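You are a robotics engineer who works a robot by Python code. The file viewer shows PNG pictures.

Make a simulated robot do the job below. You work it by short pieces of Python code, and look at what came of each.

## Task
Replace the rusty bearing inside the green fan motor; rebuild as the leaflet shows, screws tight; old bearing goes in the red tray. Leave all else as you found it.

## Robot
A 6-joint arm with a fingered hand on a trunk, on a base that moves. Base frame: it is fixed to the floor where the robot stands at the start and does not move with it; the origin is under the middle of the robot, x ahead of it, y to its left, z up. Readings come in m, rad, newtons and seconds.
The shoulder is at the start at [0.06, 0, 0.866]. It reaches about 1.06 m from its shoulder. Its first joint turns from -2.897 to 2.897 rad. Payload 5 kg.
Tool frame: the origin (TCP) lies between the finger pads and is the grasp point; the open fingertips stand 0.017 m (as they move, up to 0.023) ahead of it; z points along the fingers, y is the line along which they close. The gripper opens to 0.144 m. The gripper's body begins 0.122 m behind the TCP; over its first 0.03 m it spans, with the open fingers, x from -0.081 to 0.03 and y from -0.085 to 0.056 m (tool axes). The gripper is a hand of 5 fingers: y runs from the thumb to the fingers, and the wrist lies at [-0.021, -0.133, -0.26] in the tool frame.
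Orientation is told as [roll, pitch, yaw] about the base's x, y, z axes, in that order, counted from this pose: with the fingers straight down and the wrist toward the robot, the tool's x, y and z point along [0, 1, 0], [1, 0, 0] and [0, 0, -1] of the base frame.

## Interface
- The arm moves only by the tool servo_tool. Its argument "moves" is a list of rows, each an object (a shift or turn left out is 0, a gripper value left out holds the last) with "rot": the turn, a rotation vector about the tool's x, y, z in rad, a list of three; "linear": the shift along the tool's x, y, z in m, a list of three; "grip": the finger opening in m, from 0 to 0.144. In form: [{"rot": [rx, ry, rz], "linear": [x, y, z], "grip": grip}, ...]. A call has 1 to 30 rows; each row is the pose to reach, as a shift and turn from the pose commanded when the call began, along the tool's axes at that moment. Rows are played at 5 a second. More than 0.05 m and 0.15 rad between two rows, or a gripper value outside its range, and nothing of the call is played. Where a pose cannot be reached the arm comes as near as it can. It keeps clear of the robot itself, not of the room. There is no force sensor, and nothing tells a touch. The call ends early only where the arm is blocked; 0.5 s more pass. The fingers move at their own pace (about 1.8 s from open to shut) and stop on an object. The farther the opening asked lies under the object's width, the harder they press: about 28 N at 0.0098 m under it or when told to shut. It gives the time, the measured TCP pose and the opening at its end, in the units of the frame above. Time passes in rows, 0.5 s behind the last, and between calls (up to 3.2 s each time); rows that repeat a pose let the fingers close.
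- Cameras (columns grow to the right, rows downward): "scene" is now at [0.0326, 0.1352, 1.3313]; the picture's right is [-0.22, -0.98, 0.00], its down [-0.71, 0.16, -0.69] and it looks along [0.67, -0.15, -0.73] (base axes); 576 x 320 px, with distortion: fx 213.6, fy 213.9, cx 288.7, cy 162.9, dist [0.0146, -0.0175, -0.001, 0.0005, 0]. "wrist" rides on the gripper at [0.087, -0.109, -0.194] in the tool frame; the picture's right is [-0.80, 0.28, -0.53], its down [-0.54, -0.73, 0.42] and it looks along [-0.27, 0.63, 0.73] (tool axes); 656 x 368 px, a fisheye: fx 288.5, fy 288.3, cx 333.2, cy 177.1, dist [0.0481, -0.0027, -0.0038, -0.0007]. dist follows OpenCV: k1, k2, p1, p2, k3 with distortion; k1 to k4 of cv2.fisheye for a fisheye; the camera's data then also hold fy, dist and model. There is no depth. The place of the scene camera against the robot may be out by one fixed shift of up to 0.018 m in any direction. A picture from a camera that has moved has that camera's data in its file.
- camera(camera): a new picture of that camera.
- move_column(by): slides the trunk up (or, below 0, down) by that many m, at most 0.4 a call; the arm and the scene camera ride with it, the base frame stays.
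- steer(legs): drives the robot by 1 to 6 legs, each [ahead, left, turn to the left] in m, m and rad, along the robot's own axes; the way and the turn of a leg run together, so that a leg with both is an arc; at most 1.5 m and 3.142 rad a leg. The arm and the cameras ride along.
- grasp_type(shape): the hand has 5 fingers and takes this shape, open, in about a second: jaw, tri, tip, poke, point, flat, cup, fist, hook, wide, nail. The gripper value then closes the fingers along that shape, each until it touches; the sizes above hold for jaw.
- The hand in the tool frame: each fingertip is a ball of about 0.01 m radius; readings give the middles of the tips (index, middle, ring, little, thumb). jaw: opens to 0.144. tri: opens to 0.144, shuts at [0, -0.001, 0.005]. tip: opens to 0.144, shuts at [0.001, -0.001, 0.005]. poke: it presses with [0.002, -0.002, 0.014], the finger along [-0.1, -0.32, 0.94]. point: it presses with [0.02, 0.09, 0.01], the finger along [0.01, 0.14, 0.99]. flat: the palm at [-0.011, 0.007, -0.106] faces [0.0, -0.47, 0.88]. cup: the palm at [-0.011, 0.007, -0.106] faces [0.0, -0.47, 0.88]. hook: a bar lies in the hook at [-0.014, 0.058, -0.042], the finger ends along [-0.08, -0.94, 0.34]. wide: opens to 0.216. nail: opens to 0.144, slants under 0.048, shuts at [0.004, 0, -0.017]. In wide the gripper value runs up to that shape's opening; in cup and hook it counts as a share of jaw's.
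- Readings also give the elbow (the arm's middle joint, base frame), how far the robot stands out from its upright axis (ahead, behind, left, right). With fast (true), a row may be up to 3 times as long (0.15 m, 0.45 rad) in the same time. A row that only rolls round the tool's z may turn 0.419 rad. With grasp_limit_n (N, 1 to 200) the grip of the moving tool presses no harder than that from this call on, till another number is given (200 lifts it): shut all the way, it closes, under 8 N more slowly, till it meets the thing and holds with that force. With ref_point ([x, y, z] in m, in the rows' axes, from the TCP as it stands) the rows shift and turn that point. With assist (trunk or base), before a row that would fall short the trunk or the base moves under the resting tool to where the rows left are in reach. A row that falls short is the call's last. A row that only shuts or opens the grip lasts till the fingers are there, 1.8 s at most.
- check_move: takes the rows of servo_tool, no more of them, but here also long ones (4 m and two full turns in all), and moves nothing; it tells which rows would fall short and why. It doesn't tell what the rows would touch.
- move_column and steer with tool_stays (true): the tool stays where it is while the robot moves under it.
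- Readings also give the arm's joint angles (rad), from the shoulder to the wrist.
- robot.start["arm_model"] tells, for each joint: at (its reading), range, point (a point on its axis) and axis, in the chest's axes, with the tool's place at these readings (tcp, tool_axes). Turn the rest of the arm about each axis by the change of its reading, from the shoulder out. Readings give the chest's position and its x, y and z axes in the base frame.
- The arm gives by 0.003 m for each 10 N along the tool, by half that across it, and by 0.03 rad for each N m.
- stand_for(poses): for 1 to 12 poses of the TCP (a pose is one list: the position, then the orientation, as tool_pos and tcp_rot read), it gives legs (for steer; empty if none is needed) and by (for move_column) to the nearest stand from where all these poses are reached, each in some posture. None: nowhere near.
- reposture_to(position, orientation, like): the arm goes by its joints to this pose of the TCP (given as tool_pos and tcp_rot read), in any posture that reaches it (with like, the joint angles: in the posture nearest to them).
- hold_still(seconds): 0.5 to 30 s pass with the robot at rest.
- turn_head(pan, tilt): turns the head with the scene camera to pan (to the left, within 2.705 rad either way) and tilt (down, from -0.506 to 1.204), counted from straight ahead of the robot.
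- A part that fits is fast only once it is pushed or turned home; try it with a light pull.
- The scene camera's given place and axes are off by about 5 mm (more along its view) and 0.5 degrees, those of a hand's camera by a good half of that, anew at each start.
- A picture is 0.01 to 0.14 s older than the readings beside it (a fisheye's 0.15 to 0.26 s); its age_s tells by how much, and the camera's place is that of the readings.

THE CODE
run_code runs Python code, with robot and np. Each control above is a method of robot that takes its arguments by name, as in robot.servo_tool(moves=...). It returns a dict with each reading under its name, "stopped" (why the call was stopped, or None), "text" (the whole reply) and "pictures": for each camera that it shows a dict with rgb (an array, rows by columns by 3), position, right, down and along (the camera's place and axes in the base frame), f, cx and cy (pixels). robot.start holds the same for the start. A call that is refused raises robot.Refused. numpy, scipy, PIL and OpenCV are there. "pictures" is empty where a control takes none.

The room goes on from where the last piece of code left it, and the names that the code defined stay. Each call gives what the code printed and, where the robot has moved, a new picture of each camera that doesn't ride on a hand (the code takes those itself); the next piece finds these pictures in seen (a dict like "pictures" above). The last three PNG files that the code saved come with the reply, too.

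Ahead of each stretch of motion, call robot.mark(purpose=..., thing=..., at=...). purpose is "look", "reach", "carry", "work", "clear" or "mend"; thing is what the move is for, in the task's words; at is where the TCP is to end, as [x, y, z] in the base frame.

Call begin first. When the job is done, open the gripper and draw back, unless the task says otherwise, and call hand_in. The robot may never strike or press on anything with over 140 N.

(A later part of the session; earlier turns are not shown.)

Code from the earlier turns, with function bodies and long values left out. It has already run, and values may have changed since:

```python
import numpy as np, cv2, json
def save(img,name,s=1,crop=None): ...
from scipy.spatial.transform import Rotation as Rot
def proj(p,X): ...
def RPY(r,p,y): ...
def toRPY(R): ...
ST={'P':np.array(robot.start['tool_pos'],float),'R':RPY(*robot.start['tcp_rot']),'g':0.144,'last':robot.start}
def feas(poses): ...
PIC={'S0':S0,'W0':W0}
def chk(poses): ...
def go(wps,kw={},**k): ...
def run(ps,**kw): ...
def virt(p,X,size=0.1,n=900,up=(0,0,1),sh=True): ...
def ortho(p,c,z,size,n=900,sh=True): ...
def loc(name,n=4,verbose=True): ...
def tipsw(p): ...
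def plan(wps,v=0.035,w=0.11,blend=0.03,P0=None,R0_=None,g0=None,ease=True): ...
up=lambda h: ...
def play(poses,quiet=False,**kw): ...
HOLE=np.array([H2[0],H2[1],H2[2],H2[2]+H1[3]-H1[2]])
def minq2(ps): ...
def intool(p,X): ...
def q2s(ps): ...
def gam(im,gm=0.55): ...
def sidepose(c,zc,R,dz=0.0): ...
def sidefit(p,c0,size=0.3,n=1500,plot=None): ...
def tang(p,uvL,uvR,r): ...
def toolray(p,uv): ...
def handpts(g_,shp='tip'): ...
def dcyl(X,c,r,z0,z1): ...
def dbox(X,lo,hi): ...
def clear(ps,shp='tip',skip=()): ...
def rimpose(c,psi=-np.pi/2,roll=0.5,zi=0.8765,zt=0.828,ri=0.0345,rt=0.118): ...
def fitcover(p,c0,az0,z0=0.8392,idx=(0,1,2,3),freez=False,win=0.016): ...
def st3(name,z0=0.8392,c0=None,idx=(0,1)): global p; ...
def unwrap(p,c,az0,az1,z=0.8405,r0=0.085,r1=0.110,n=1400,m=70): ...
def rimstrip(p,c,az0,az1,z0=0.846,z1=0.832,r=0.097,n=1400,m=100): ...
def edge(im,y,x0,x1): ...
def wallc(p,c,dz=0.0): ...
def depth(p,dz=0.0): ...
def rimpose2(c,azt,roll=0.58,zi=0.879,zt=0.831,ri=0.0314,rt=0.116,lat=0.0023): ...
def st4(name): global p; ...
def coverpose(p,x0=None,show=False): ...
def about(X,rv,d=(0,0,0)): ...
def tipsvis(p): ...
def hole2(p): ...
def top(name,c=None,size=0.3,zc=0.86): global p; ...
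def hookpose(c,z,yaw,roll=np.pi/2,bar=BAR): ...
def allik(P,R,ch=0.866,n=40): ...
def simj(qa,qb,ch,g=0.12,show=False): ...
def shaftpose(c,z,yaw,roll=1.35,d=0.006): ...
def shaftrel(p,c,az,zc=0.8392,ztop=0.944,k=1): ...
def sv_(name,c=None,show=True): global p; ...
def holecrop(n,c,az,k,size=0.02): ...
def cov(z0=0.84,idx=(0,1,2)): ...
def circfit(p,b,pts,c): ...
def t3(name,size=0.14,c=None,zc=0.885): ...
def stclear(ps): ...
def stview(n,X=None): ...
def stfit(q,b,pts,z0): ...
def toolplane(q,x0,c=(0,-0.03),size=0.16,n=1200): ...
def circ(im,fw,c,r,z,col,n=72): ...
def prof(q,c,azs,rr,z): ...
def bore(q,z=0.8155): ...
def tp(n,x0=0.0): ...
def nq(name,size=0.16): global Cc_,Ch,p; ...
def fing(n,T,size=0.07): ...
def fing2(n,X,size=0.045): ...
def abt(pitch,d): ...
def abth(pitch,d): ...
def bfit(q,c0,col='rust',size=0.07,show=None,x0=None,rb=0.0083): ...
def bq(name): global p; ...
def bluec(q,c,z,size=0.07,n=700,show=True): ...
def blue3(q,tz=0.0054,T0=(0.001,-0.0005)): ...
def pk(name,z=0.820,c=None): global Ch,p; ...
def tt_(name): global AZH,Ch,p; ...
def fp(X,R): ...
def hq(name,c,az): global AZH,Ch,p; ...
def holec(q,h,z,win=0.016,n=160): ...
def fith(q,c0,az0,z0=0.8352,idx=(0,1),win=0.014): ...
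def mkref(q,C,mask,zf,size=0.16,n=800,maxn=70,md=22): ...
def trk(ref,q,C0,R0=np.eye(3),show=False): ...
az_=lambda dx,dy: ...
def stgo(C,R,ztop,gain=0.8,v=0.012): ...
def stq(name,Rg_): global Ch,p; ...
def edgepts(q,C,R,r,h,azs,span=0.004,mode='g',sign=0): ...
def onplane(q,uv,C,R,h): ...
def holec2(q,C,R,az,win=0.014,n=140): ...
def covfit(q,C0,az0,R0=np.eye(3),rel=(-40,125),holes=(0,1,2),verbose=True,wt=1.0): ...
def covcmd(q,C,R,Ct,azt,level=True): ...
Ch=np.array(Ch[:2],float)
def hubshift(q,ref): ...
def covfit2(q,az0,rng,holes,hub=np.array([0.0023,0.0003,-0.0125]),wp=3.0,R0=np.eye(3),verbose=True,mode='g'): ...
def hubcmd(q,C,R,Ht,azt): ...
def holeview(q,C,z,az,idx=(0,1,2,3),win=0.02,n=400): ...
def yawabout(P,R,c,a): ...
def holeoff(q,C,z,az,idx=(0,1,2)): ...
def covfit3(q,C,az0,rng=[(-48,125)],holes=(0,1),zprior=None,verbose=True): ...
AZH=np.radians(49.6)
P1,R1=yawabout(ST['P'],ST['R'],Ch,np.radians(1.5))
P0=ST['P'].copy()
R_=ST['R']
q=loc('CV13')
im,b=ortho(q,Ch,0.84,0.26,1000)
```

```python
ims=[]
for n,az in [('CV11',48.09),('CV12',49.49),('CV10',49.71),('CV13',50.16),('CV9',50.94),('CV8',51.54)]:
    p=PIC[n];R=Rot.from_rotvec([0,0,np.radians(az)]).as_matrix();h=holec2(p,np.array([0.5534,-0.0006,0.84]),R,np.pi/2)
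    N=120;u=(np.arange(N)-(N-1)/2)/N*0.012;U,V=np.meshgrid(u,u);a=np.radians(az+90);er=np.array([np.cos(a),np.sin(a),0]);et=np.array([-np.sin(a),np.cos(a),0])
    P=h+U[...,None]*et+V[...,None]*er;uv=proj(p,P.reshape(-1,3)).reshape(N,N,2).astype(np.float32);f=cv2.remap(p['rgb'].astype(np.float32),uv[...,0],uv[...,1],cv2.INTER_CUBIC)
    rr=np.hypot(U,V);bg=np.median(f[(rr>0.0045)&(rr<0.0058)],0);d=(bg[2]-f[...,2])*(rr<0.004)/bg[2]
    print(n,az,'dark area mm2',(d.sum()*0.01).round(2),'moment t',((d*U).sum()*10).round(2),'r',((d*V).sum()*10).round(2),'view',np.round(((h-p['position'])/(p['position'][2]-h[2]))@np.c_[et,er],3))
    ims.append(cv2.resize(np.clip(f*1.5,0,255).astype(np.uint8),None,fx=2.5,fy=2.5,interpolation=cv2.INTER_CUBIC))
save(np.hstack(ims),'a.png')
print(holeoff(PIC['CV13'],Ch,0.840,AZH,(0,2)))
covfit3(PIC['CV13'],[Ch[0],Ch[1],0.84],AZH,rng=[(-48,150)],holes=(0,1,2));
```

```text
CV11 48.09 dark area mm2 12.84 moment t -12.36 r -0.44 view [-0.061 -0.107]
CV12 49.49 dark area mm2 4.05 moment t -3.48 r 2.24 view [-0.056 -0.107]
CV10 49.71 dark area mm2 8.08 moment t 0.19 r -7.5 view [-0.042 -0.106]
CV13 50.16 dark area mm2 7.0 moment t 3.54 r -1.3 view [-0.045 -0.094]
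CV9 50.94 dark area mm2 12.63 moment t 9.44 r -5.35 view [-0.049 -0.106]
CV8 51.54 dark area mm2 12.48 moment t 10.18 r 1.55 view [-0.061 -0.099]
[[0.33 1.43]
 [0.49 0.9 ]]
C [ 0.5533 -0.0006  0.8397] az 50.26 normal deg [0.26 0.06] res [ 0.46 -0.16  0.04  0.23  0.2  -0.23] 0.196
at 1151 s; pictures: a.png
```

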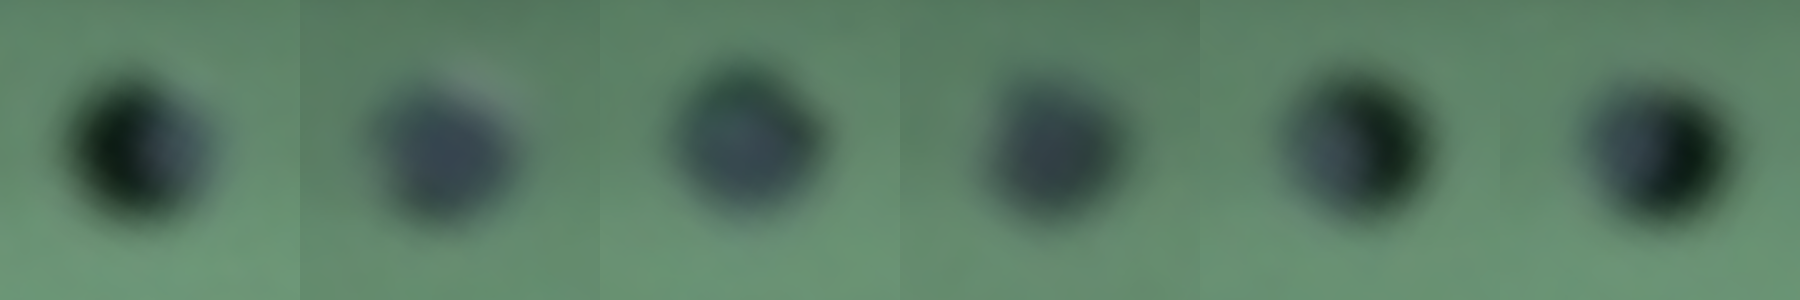

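```python
ims=[]
names=['R39','R41','R45','R50','R51']
for n in names:
    p=PIC[n];print(n,np.round(p['cmd'][0],4),np.round(toRPY(p['cmd'][1]),2),np.round(p['position'],3),'pose' in p)
    im,b=ortho(p,[0.652,-0.378],0.828,0.14,700);ims.append(gam(im,0.7)[175:525])
save(np.vstack(ims),'a.png')
ks=list(PIC);print(ks[ks.index('R1')-25:ks.index('R51')+3])
```

```text
R39 [ 0.64  -0.385  0.93 ] [ 0.   -0.05  0.3 ] [ 0.503 -0.337  1.117] True
R41 [ 0.6629 -0.3364  0.8333] [-0.13  0.5   1.4 ] [ 0.551 -0.327  1.044] True
R45 [ 0.65  -0.355  0.9  ] [-0.1   0.15  1.05] [ 0.519 -0.371  1.098] True
R50 [ 0.545 -0.53   0.875] [ 0.    0.01 -0.  ] [ 0.44  -0.442  1.068] True
R51 [ 0.545  -0.506   0.8822] [0.   0.01 0.35] [ 0.417 -0.46   1.074] True
['s_now', 'W80', 'S80', 'W81', 'W82', 'W83', 'W84', 'W85', 'W86', 'W87', 'W88', 'S88', 'W89', 'W90', 'W91', 'W92', 'W93', 'W94', 'W95', 'W96', 'S96', 'S97', 'S98', 'W98', 'sA3', 'R1', 'R2', 'R3', 'R3b', 'R4', 'sR4', 'tmp', 'R5', 'sR5', 'sR6', 'sL1', 'sL2', 'L2w', 'R7', 'R8', 'R9', 'R10', 'R11', 'C1', 'C2', 'C3', 'C4', 'C5', 'C5b', 'sC5', 'sCB', 'sCA', 'sCw', 'sCB2', 'sCw2', 'R12', 'R13', 'R14', 'R15', 'R16', 'B1', 'B2', 'B3', 'B5', 'sBA', 'sBAw', 'sBB', 'sBBw', 'R17', 'R18', 'R19', 'R20', 'R21', 'R22', 'R23', 'R24', 'sB2A', 'sB2Aw', 'sB2B', 'sB2Bw', 'R25', 'R26', 'R27', 'R28', 'R29', 'R30', 'R31', 'R32', 'R32b', 'R33', 'R34', 'R35', 'R36', 'R37', 'R38', 'R39', 'D1', 'D2', 'D3', 'D5', 'D6', 'D7', 'D8', 'D9', 'D10', 'D11', 'D12', 'D13', 'D14', 'R40', 'sR40', 'R41', 'R42', 'R43', 'R44', 'R45', 'H1', 'H2', 'H3', 'H4', 'H5', 'H6', 'H7', 'H8', 'H9', 'H10', 'H11', 'H12', 'sH12', 'J1', 'K0', 'sK0', 'K1', 'K2', 'K3', 'K4', 'K5', 'K6', 'K7', 'K8', 'K9', 'K10', 'K11', 'K12', 'sK12', 'K13', 'K14', 'K15', 'K16', 'K17', 'K18', 'K18b', 'K19_0', 'K20', 'K21_0',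 'K21_1', 'K21_2', 'K21_3', 'K22', 'K22b', 'K23', 'K24', 'K25', 'K26', 'K26b', 'K27', 'K27b', 'K28', 'K29', 'K30', 'K30b', 'K31', 'K32', 'K33', 'K34', 'K35_0', 'K35_1', 'K35_2', 'K36', 'K37_0', 'K37_1', 'K37_2', 'K37_3', 'K37_4', 'K38_0', 'K38_1', 'K38_2', 'K39_0', 'K39_1', 'K39_2', 'K39_3', 'K40_0', 'K40_1', 'K40_2', 'K40_3', 'K41', 'K42', 'K43', 'K44', 'S40', 'S41', 'S42', 'T1', 'T2', 'T3', 'T4', 'T5', 'T6', 'T7', 'T8', 'U1', 'U2', 'U3', 'U4', 'U5', 'U6', 'U7', 'V1', 'V2', 'V3', 'V4', 'V5', 'V6', 'V7', 'V8', 'V9', 'X1', 'X2', 'X3', 'X4', 'X5', 'X6', 'X7', 'X8', 'X9', 'X10', 'Y1', 'Y2', 'Y3', 'Y4', 'Y5', 'X0', 'X0s', 'Y6', 'Y7', 'Y8', 'Y9', 'Z0', 'Z1', 'Z2', 'Z3', 'Z4', 'Z5', 'Z6', 'Z7', 'Z8', 'Z9', 'Z9s', 'N1', 'N2', 'N3', 'N4', 'N5', 'N6_0', 'N7', 'N8', 'N9', 'N10', 'N11', 'N12_0', 'N12_1', 'N13', 'N13s', 'N14', 'N15', 'N16', 'N17', 'N18', 'N19', 'N20', 'N21', 'N22', 'N23', 'N24', 'N25', 'N26', 'N27', 'N28', 'R50', 'R51', 'B4', 'B6']
at 1151 s; pictures: a.png
```

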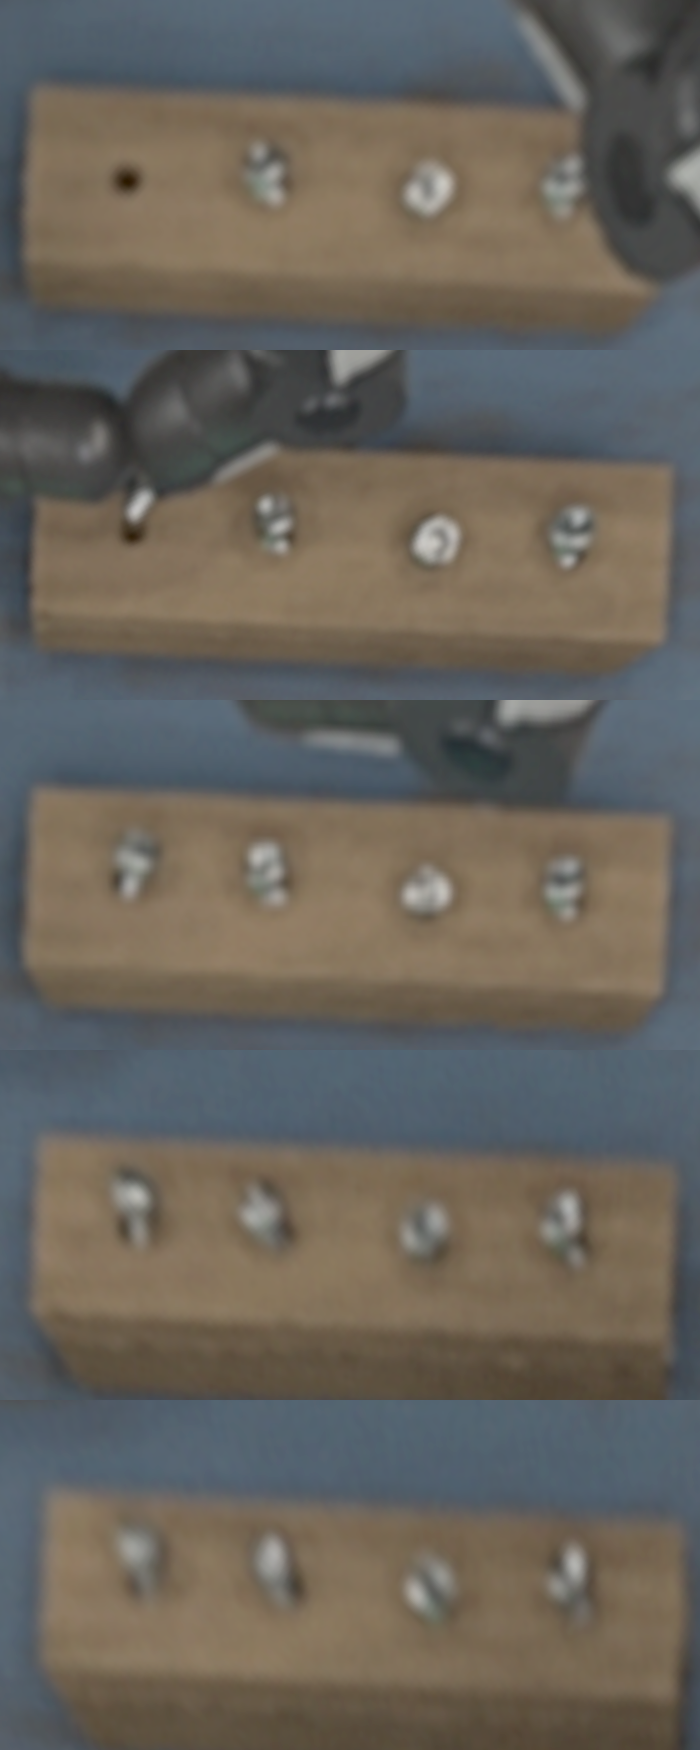

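```python
ims=[]
for n in ['C3','C5','R12','R17','R25','R33','D8','D14','R40','R41','R42','R43']:
    p=PIC[n]
    if 'pose' not in p: print(n,'nopose');continue
    print(n,np.round(p['cmd'][0],4),np.round(toRPY(p['cmd'][1]),2),np.round(p['tips'][[0,4]]*1000,1).tolist())
    X=p['pose'][0]+p['pose'][1]@np.array([0.004,0,-0.008]);im,b,fw=virt(p,X,0.06,450,up=-p['pose'][1][:,2]);im=gam(im,0.6).copy();cv2.putText(im,n,(5,20),0,0.7,(255,0,0),2);ims.append(im)
while len(ims)%4: ims.append(ims[0]*0)
save(np.vstack([np.hstack(ims[i:i+4]) for i in range(0,len(ims),4)]),'a.png')
```

```text
C3 [ 0.6067 -0.0687  0.8328] [ 0.   -0.    0.53] [[4.1, 21.3, -16.4], [2.9, -21.3, -16.4]]
C5 [ 0.6067 -0.0687  0.8728] [ 0.   -0.    0.53] [[5.5, 8.9, -16.3], [3.2, -12.7, -18.1]]
R12 [ 0.6503 -0.3988  0.8311] [0.13 0.16 0.3 ] [[5.6, 8.1, -15.8], [4.1, -10.9, -18.1]]
R17 [ 0.655  -0.3655  0.8321] [ 0.02 -0.06  0.35] [[5.1, 9.4, -15.4], [3.0, -13.2, -17.5]]
R25 [ 0.6553 -0.3649  0.8292] [ 0.02 -0.06  0.35] [[5.1, 9.4, -15.4], [3.0, -13.1, -17.9]]
R33 [ 0.6544 -0.3658  0.822 ] [0.07 0.24 0.35] [[5.3, 8.1, -14.3], [3.4, -14.1, -18.1]]
D8 [0.6303 0.0641 0.8591] [-0.26 -0.   -1.04] [[6.2, 7.0, -16.5], [3.7, -10.8, -17.6]]
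D14 [0.6308 0.0647 0.9077] [-0.26 -0.   -1.04] [[5.0, 9.5, -15.5], [3.1, -13.2, -17.5]]
R40 [ 0.6604 -0.3369  0.8393] [-0.2  -0.06  0.8 ] [[6.9, 3.2, -19.8], [3.0, -15.6, -15.6]]
R41 [ 0.6629 -0.3364  0.8333] [-0.13  0.5   1.4 ] [[6.5, 3.0, -19.9], [2.9, -15.7, -13.5]]
R42 [ 0.6634 -0.3369  0.8273] [-0.13  0.5   1.4 ] [[6.5, 3.0, -19.9], [2.9, -15.7, -13.5]]
R43 [ 0.6634 -0.3362  0.8208] [-0.13  0.5   1.4 ] [[6.5, 3.0, -19.9], [2.9, -15.7, -13.5]]
at 1151 s; pictures: a.png
```

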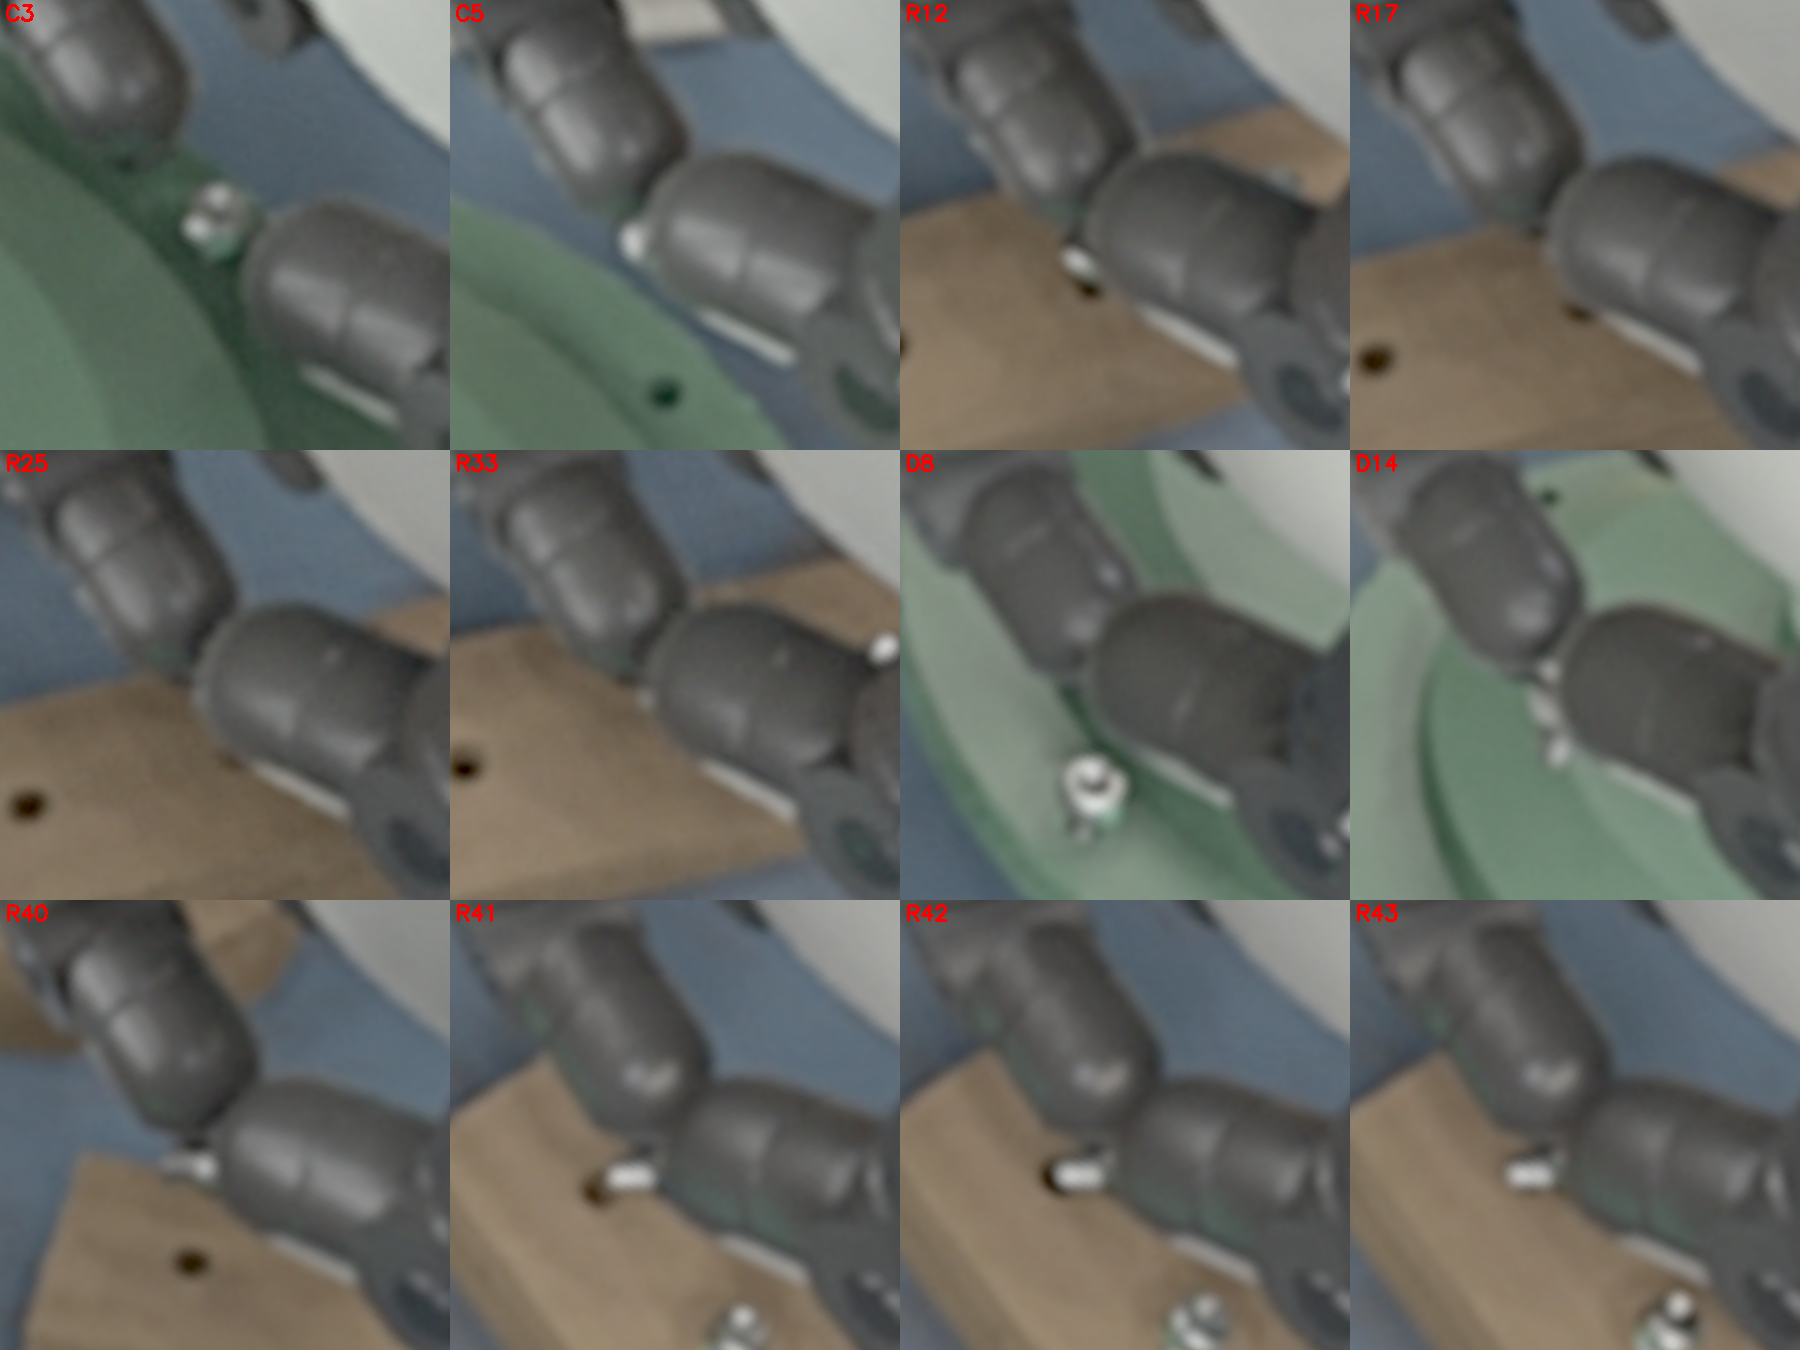

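```python
from scipy.spatial import ConvexHull
def screwpts(Ht,ax,rh=0.00435,hh=0.0045,rs=0.0021,L=0.010):
    ax=ax/np.linalg.norm(ax);e1=np.cross(ax,[1,0,0]);e1/=np.linalg.norm(e1);e2=np.cross(ax,e1);t=np.linspace(0,2*np.pi,24,endpoint=False);c=np.outer(np.cos(t),e1)+np.outer(np.sin(t),e2)
    return np.r_[Ht+rh*0.85*c,Ht+ax*0.001+rh*c,Ht+ax*hh+rh*c],np.r_[Ht+ax*hh+rs*c,Ht+ax*(hh+L)+rs*c]
def silh(fw,n,parts,S=16):
    m=np.zeros((n,n),np.uint8)
    for P in parts:
        u=fw(P);u=u[ConvexHull(u).vertices];cv2.fillConvexPoly(m,np.round(u*S).astype(np.int32),255,cv2.LINE_AA,4)
    return m.astype(np.float32)/255
def rackobs(p,i,size=0.03,n=90):
    im,b,fw=virt(p,HOLE[i]+up(0.005),size,n,sh=False);f=im.astype(np.float32)
    k=f[...,2]/(f[...,0]+1);bgk=np.median(k);bgl=np.median(f[...,0]);bgb=np.median(f[...,2])
    a=(f[...,2]-bgk*f[...,0])/((1-bgk)*np.maximum(f[...,0],0.9*bgl))
    return np.clip(a,0,1),fw,im,size,n,np.linalg.norm(p['position']-HOLE[i])/288*n/size
def fitrack(i,names,x0=(0,0,0.009),show=True):
    obs=[rackobs(PIC[k],i) for k in names]
    def model(x,o):
        Ht=HOLE[i]+np.array(x[:3]);ax=HOLE[i]+np.r_[0,0,-0.002]-Ht;L=np.linalg.norm(ax);hd,sh=screwpts(Ht,ax,L=max(L-0.002-0.0045,0.0005))
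        return cv2.GaussianBlur(silh(o[1],o[4],[hd,sh]),(0,0),o[5]*1.0),Ht,ax/L,hd,sh
    def res(x):
        r=[]
        for o in obs:
            m=model(x,o)[0];g=(m*o[0]).sum()/(m*m).sum();r.append((o[0]/g-m).ravel())
        return np.concatenate(r)
    from scipy.optimize import minimize
    s=minimize(lambda x:(res(x*1e-3)**2).sum(),np.array(x0)*1e3,method='Nelder-Mead',options=dict(xatol=0.02,fatol=0.01,initial_simplex=np.array(x0)*1e3+np.r_[np.zeros((1,3)),np.eye(3)*1.5]))
    x=s.x*1e-3;ims=[]
    for o,k in zip(obs,names):
        m,Ht,ax,hd,sh=model(x,o);im=cv2.resize(gam(o[2],0.7),None,fx=3,fy=3,interpolation=cv2.INTER_CUBIC)
        for P in (hd,sh):
            u=(o[1](P)+0.5)*3-0.5;cv2.polylines(im,[np.round(u[ConvexHull(u).vertices]).astype(np.int32)],True,(255,0,0),1)
        ims.append(im)
    print(i,'head top',np.round(Ht,4),'off',np.round(x*1000,1),'axis',np.round(ax,2),'cost',round(s.fun,1))
    return Ht,ax,np.hstack(ims)
out=[fitrack(i,['R45','R50','R51','R44']) if i==0 else fitrack(i,['R45','R50','R51','R41']) for i in range(4)]
save(np.vstack([o[2] for o in out]),'a.png')
```

```text
0 head top [ 0.6619 -0.3352  0.8276] off [ 8.3 -2.   4.8] axis [-0.76  0.18 -0.62] cost 10968.7
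1 head top [ 0.6574 -0.3606  0.8264] off [4.8 2.6 3.6] axis [-0.62 -0.34 -0.71] cost 5604.7
2 head top [ 0.6476 -0.3942  0.832 ] off [-3.6 -1.1  9.2] axis [ 0.3   0.09 -0.95] cost 5422.7
3 head top [ 0.6553 -0.4211  0.8263] off [5.7 1.8 3.5] axis [-0.7  -0.22 -0.68] cost 5613.5
at 1151 s; pictures: a.png
```

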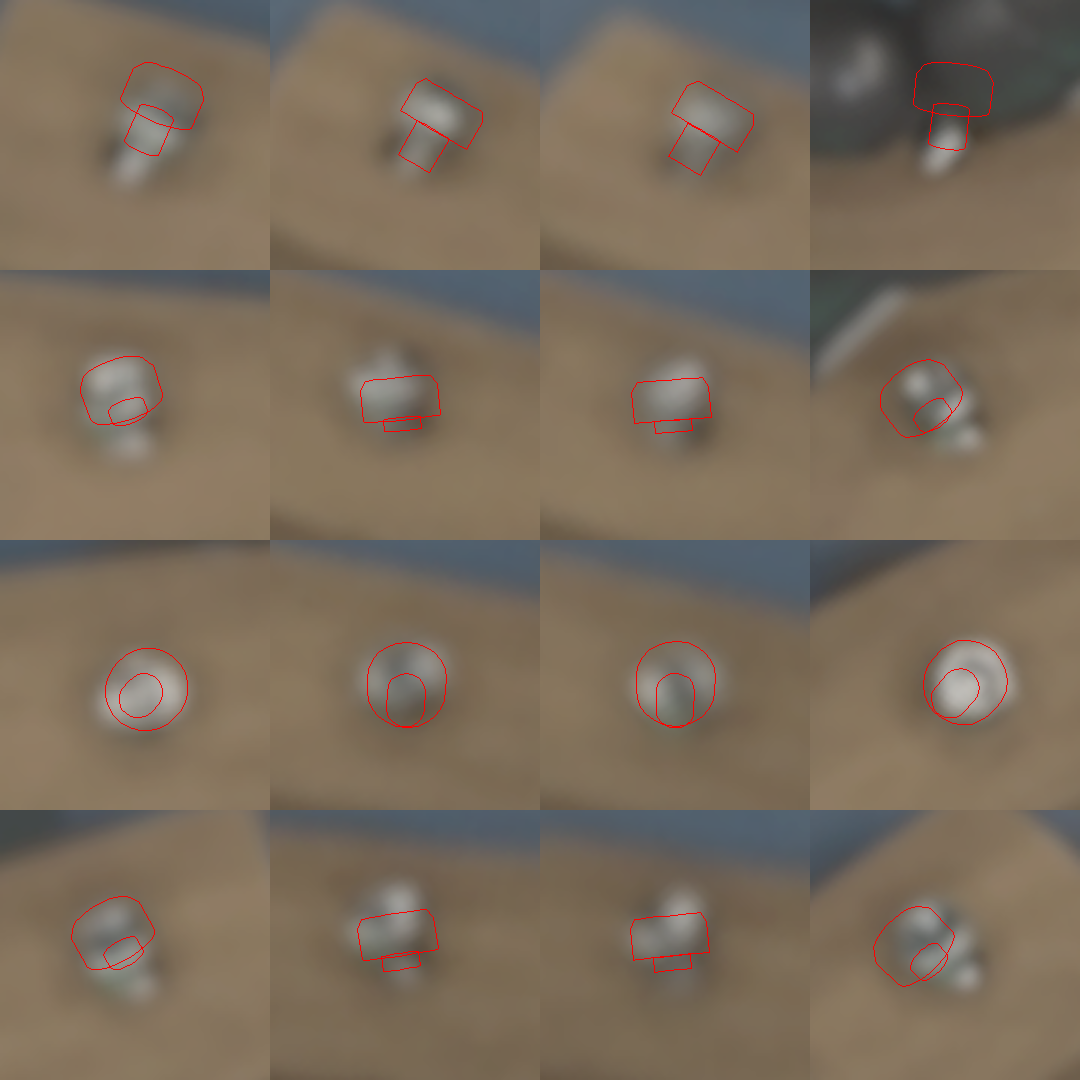

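```python
from scipy.optimize import minimize
def rackobs(p,i,size=0.024,n=96):
    im,b,fw=virt(p,HOLE[i]+up(0.005),size,n,sh=False);f=im.astype(np.float32)
    yy,xx=np.mgrid[:n,:n];rr=np.hypot(xx-n/2+.5,yy-n/2+.5)/n*size
    ring=(rr>0.009)&(rr<0.012);k=f[...,2]/(f[...,0]+1);bgk=np.median(k[ring]);bgl=np.median(f[...,0][ring])
    a=(f[...,2]-bgk*f[...,0])/((1.0-bgk)*np.maximum(f[...,0],0.6*bgl))
    return np.clip(a,0,0.75)*(rr<0.0095),fw,im,size,n,np.linalg.norm(p['position']-HOLE[i])/288*n/size
def fitrack(i,names,x0=(0,0,0.008),zw=0.0):
    obs=[rackobs(PIC[k],i) for k in names]
    def model(x,o):
        Ht=HOLE[i]+np.array(x[:3]);ax=HOLE[i]+np.r_[0,0,-0.002]-Ht;L=np.linalg.norm(ax);hd,sh=screwpts(Ht,ax,L=max(L-0.002-0.0045,0.0005))
        return np.clip(cv2.GaussianBlur(silh(o[1],o[4],[hd,sh]),(0,0),o[5]*1.1),0,0.75),Ht,ax/L,hd,sh
    def cost(x):
        c=0
        for o in obs:
            m=model(x,o)[0];c+=1-(m*o[0]).sum()/np.sqrt((m*m).sum()*(o[0]**2).sum())
        return c*1000+zw*((x[2]-0.008)*1000)**2
    s=minimize(lambda x:cost(x*1e-3),np.array(x0)*1e3,method='Nelder-Mead',options=dict(xatol=0.02,fatol=0.01,initial_simplex=np.array(x0)*1e3+np.r_[np.zeros((1,3)),np.eye(3)*1.5]))
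    x=s.x*1e-3;ims=[]
    for o,k in zip(obs,names):
        m,Ht,ax,hd,sh=model(x,o);im=cv2.resize(gam(o[2],0.7),None,fx=3,fy=3,interpolation=cv2.INTER_CUBIC)
        am=cv2.resize((np.dstack([o[0]]*3)*330).astype(np.uint8),None,fx=3,fy=3,interpolation=cv2.INTER_CUBIC)
        for P in (hd,sh):
            u=(o[1](P)+0.5)*3-0.5
            for I in (im,am): cv2.polylines(I,[np.round(u[ConvexHull(u).vertices]).astype(np.int32)],True,(255,0,0),1)
        ims.append(im);ims.append(am)
    print(i,'head top',np.round(Ht,4),'off',np.round(x*1000,1),'axis',np.round(ax,2),'cost',round(s.fun,1))
    return Ht,ax,np.hstack(ims)
out=[fitrack(i,['R45','R50','R51']) if i==0 else fitrack(i,['R45','R51','R41']) for i in range(4)]
save(np.vstack([o[2] for o in out]),'a.png')
```

```text
0 head top [ 0.6563 -0.3366  0.8319] off [ 2.8 -3.3  9.1] axis [-0.23  0.28 -0.93] cost 165.7
1 head top [ 0.6523 -0.3621  0.8317] off [-0.2  1.1  8.9] axis [ 0.02 -0.1  -0.99] cost 212.3
2 head top [ 0.6469 -0.3944  0.8321] off [-4.3 -1.3  9.3] axis [ 0.36  0.11 -0.93] cost 99.7
3 head top [ 0.6497 -0.4212  0.8317] off [0.1 1.7 8.9] axis [-0.01 -0.16 -0.99] cost 178.0
at 1151 s; pictures: a.png
```

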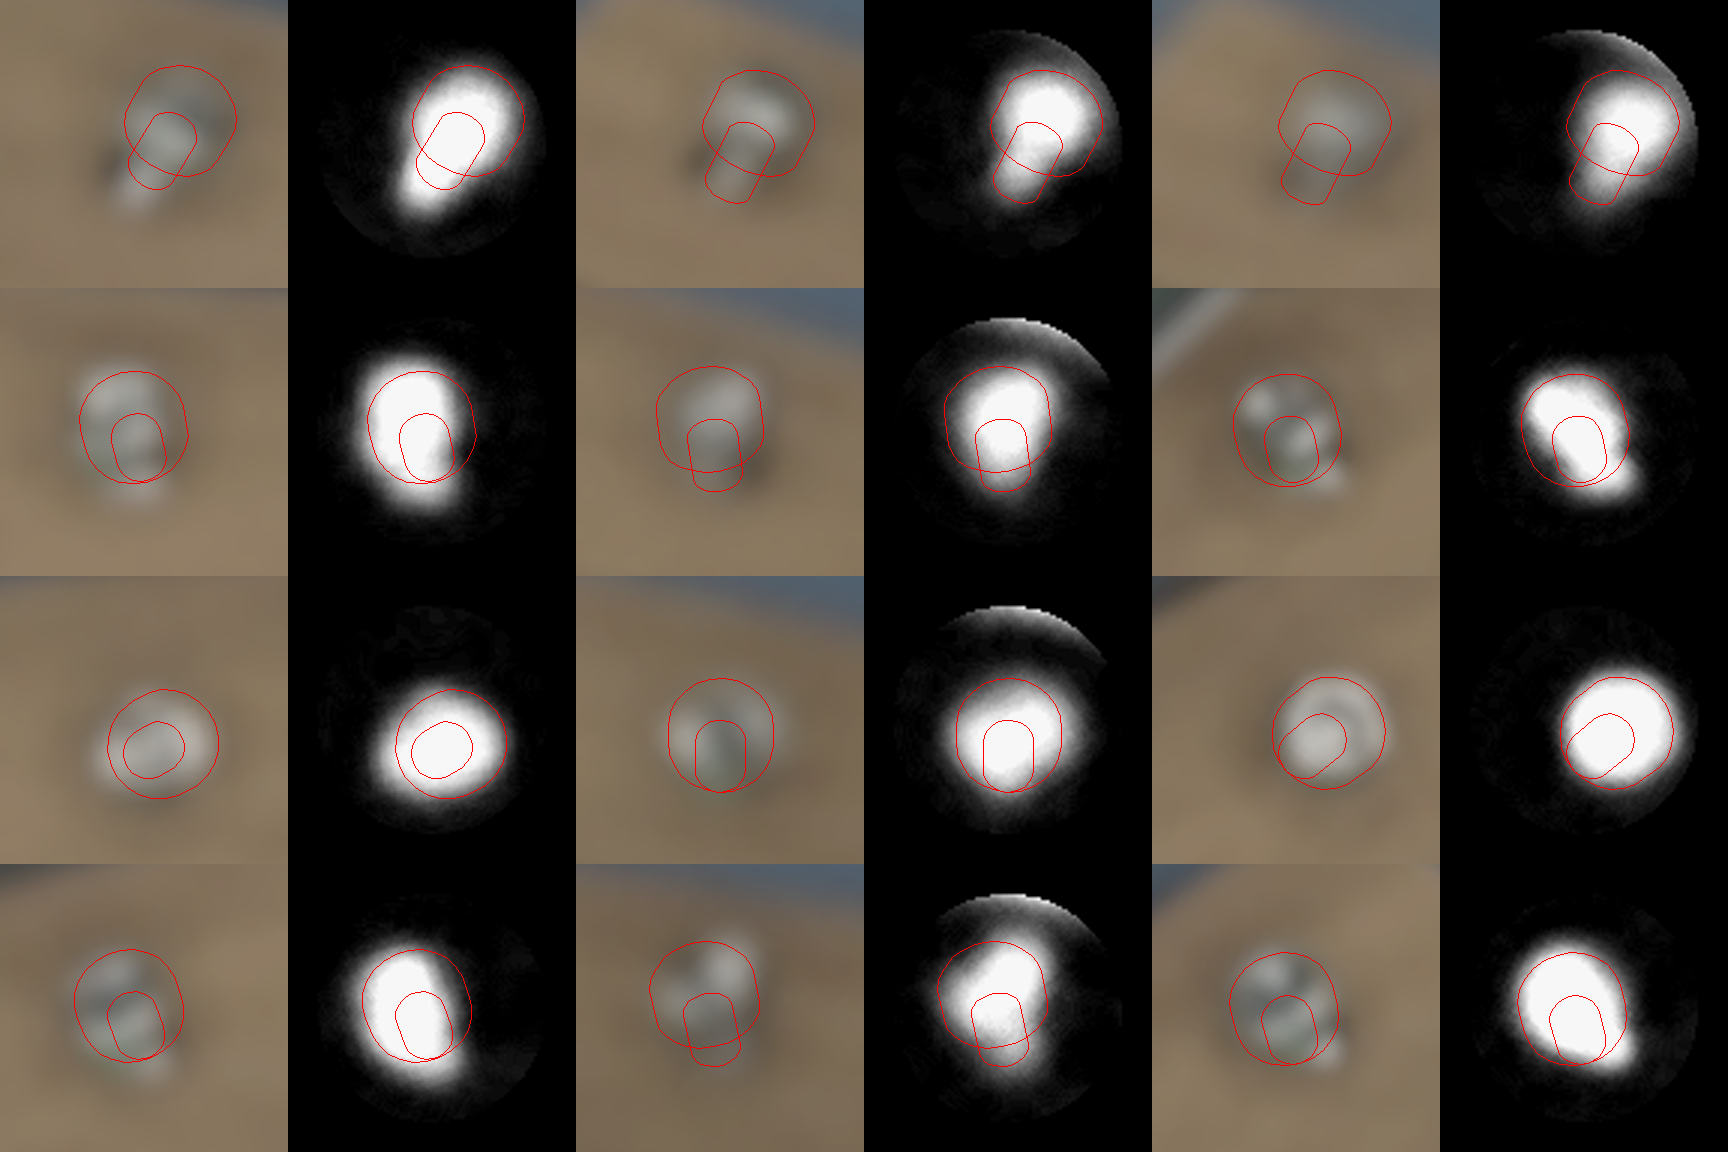

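```python
Cc_=np.array([Ch[0],Ch[1]])
RK={i:(out[i][0],out[i][1]) for i in range(4)}
def axof(i,Ht):
    a=HOLE[i]+np.r_[-0.001,0,-0.002]-Ht;return a/np.linalg.norm(a)
GPH=np.array([0.004,0,-0.0083])
def lean(ax):
    v=np.cross([0,0,-1],ax);s=np.linalg.norm(v);return Rot.from_rotvec(v/max(s,1e-9)*np.arcsin(s)).as_matrix()
def pickpose(i,yaw,roll=-0.26,pitch=0.0,Ht=None):
    Ht=RK[i][0] if Ht is None else Ht;ax=axof(i,Ht);R=lean(ax)@RPY(roll,pitch,yaw);return Ht+ax*0.00225-R@GPH,R,ax
for i in range(4):
    P,R,ax=pickpose(i,0.87);print(i,np.round(P,4),np.round(toRPY(R),2),np.round(ax,2))
Pp,Rp,ax=pickpose(3,0.87)
P0=ST['P'].copy()
wps=[(P0+up(0.085),None,0.06,0.03),((0.64,-0.10,1.02),RPY(0,-0.05,0.25),0.04),((0.69,-0.25,1.0),RPY(-0.12,-0.08,0.6),0.021),((0.66,-0.40,0.91),Rp,0.021),(Pp-ax*0.03,Rp,0.021,0.025)]
ps=plan(wps,v=0.04,w=0.12,blend=0.04);print(len(ps),feas(ps),minq2(ps));clear(ps)
```

```text
0 [ 0.6577 -0.3376  0.821 ] [ 0.16 -0.01  0.87] [-0.31  0.27 -0.91]
1 [ 0.6562 -0.3669  0.8226] [-0.27  0.12  0.87] [-0.07 -0.1  -0.99]
2 [ 0.6539 -0.3973  0.8241] [-0.41 -0.27  0.89] [ 0.28  0.11 -0.95]
3 [ 0.6534 -0.4265  0.8228] [-0.29  0.18  0.87] [-0.1  -0.15 -0.98]
20 (np.float64(3.3796889245233356e-06), np.float64(0.05697558241633077), np.float64(0.1983478334183838), array([ 0.7353,  0.7231,  0.    ,  0.8863,  0.0269,  1.5777, -2.2607])) -0.2659889017058765
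shaft 3 mm@0 [-12, 8, -48]; dome 34 mm@0 [0, -40, 4]; table 34 mm@19 [0, 21, 5]; red 6 mm@8 [0, -47, -20]; leaf 35 mm@0 [-21, -133, -260]
at 1151 s; pictures: none, as the robot has not moved
```

```python
wps=[(P0+up(0.09),None,0.06,0.03),((0.63,-0.10,1.05),RPY(0,-0.05,0.25),0.04),((0.68,-0.25,1.04),RPY(-0.12,-0.04,0.6),0.021),((0.665,-0.40,0.92),Rp,0.021),(Pp-ax*0.03,Rp,0.021,0.025)]
ps=plan(wps,v=0.04,w=0.12,blend=0.04);print(len(ps),feas(ps),minq2(ps));clear(ps)
c=chk(ps);print(c['text'][:200])
```

```text
21 (np.float64(6.502020011041374e-06), np.float64(0.05048672087971662), np.float64(0.19344822842589787), array([ 0.7353,  0.7231,  0.    ,  0.8863,  0.0269,  1.5777, -2.2607])) -0.26600157355133197
shaft 3 mm@0 [-12, 8, -48]; dome 34 mm@0 [0, -40, 4]; table 34 mm@20 [0, 21, 5]; red 23 mm@9 [0, -46, -19]; leaf 35 mm@0 [-21, -133, -260]
every row is in reach
fingertips at the last pose, as now bent (base frame): [[0.68, -0.39, 0.85], [0.656, -0.412, 0.92], [0.669, -0.425, 0.938], [0.679, -0.432, 0.951], [0.63, -0.451, 0.866]]
at 1151 s; pictures: scene
```

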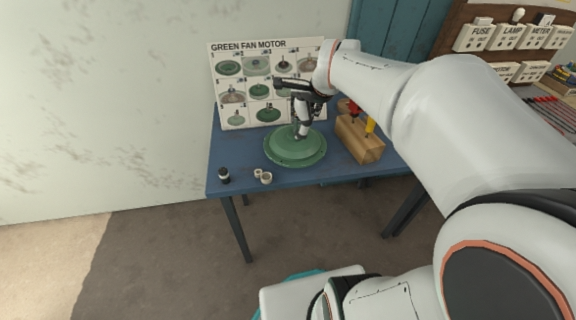

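```python
robot.mark(purpose='reach',thing='screw (in the screw rack)',at=[float(v) for v in Pp])
r=run(ps,grasp_limit_n=5);q=loc('E1');print(np.round(q['tips'][[0,4]]*1000,1))
save(gam(q['rgb'],0.7),'a.png',2)
o=[fitrack(i,['R45','R51','R41','E1'] if i else ['R45','R50','R51','E1']) for i in range(4)]
save(np.vstack([x[2] for x in o])[:,576:],'b.png')
```

```text
t 1156.1 pos [0.6572, -0.4223, 0.8533] rot [-0.284, 0.183, 0.865] w 0.021 | err mm [ 0.9 -0.5  1. ] mrad [ 0.  4. -3.] stopped None
E1 2 pose [ 0.6569 -0.4225  0.8527] [-0.2856  0.1805  0.865 ] vs cmd [ 0.6 -0.6  0.4] [ 1.1  0.7 -2.8]
[[  4.2  21.1 -16.3]
 [  2.9 -22.  -18.1]]
0 head top [ 0.6566 -0.3358  0.8318] off [ 3.  -2.6  9. ] axis [-0.26  0.22 -0.94] cost 265.3
1 head top [ 0.651  -0.3614  0.8338] off [-1.5  1.8 11. ] axis [ 0.11 -0.14 -0.98] cost 349.3
2 head top [ 0.6463 -0.3934  0.8337] off [-5.  -0.3 10.9] axis [ 0.36  0.02 -0.93] cost 263.7
3 head top [ 0.6493 -0.4203  0.8329] off [-0.3  2.6 10.1] axis [ 0.03 -0.21 -0.98] cost 286.5
at 1156 s; pictures: scene, a.png, b.png
```

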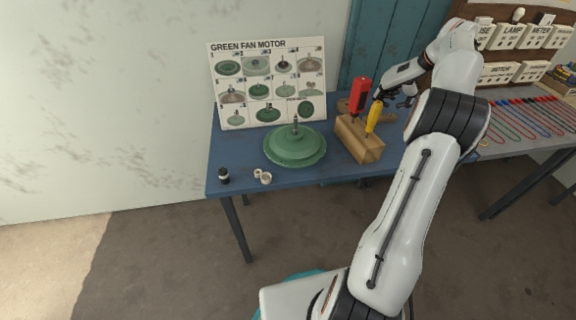

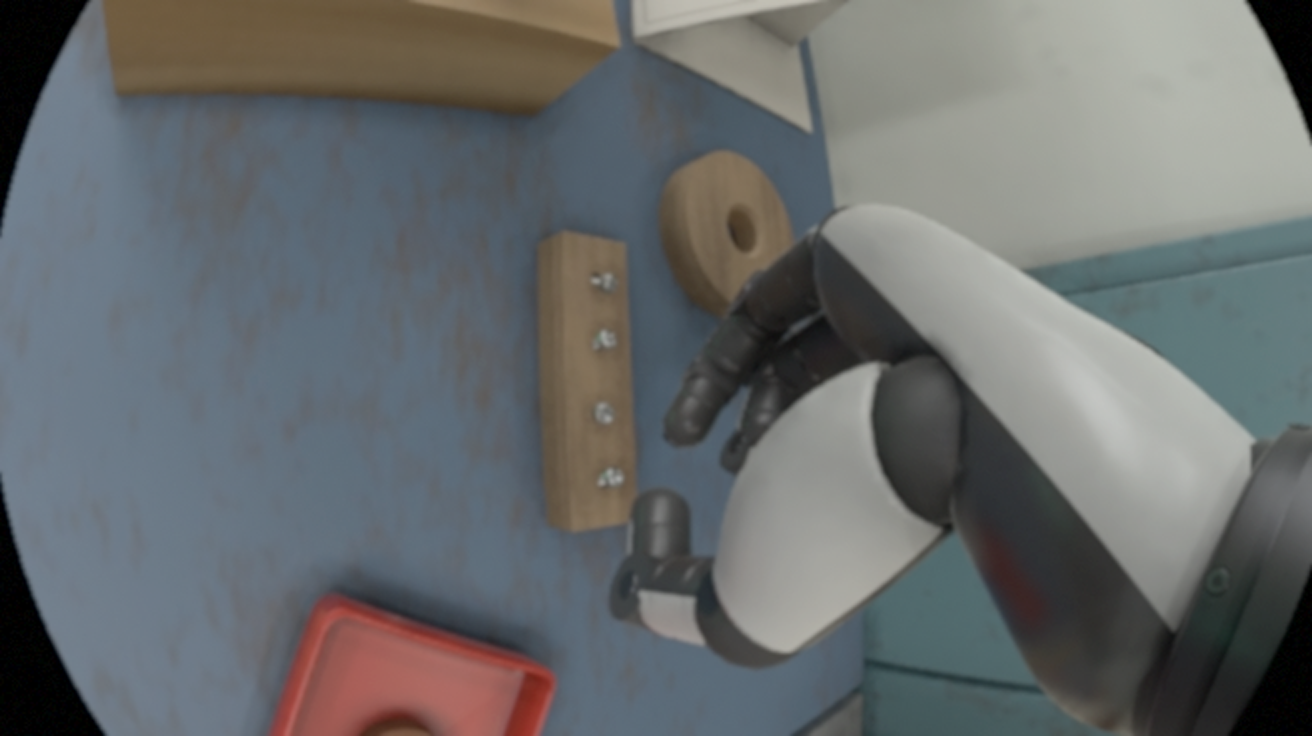

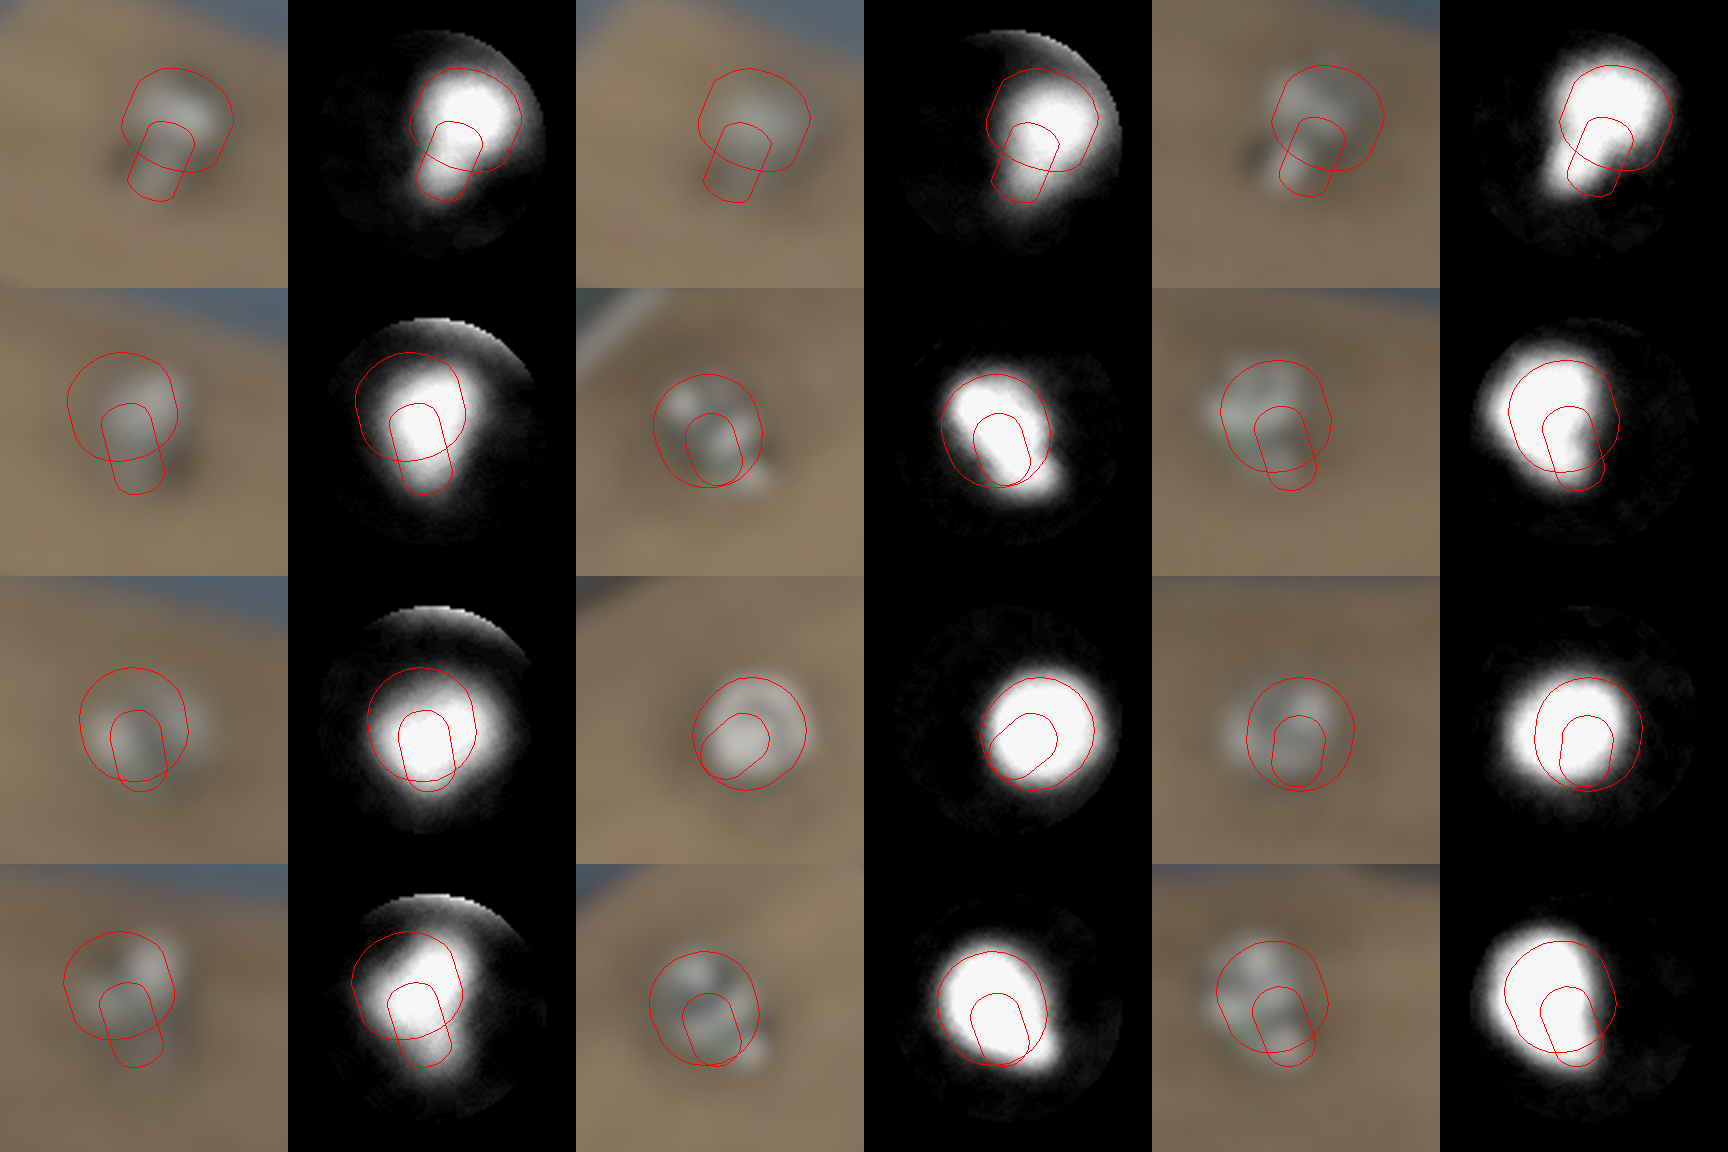

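```python
import copy
def rackmask(p,n=500,size=0.16,z=0.8228):
    im,b=ortho(p,[0.652,-0.378],z,size,n,sh=False);f=im.astype(np.float32);return (f[...,0]-f[...,2])/(f[...,0]+f[...,2]+1),f.mean(-1),im,b
ims=[]
for k in ['R1','R39','R45','R41','R50','R51','E1']:
    a,l,im,b=rackmask(PIC[k],n=800);im=gam(im,0.7).copy()
    for i in range(4):
        u=((-0.378-HOLE[i][1])/0.16*800+399.5,(0.652-HOLE[i][0])/0.16*800+399.5);cv2.circle(im,(int(round(u[0])),int(round(u[1]))),2,(255,0,0),-1)
    cv2.putText(im,k,(5,300),0,0.7,(255,0,0),2);ims.append(im[270:540])
ims.append(ims[0]*0)
save(np.hstack([np.vstack(ims[:4]),np.vstack(ims[4:])]),'a.png')
```

```text
at 1156 s; pictures: a.png
```

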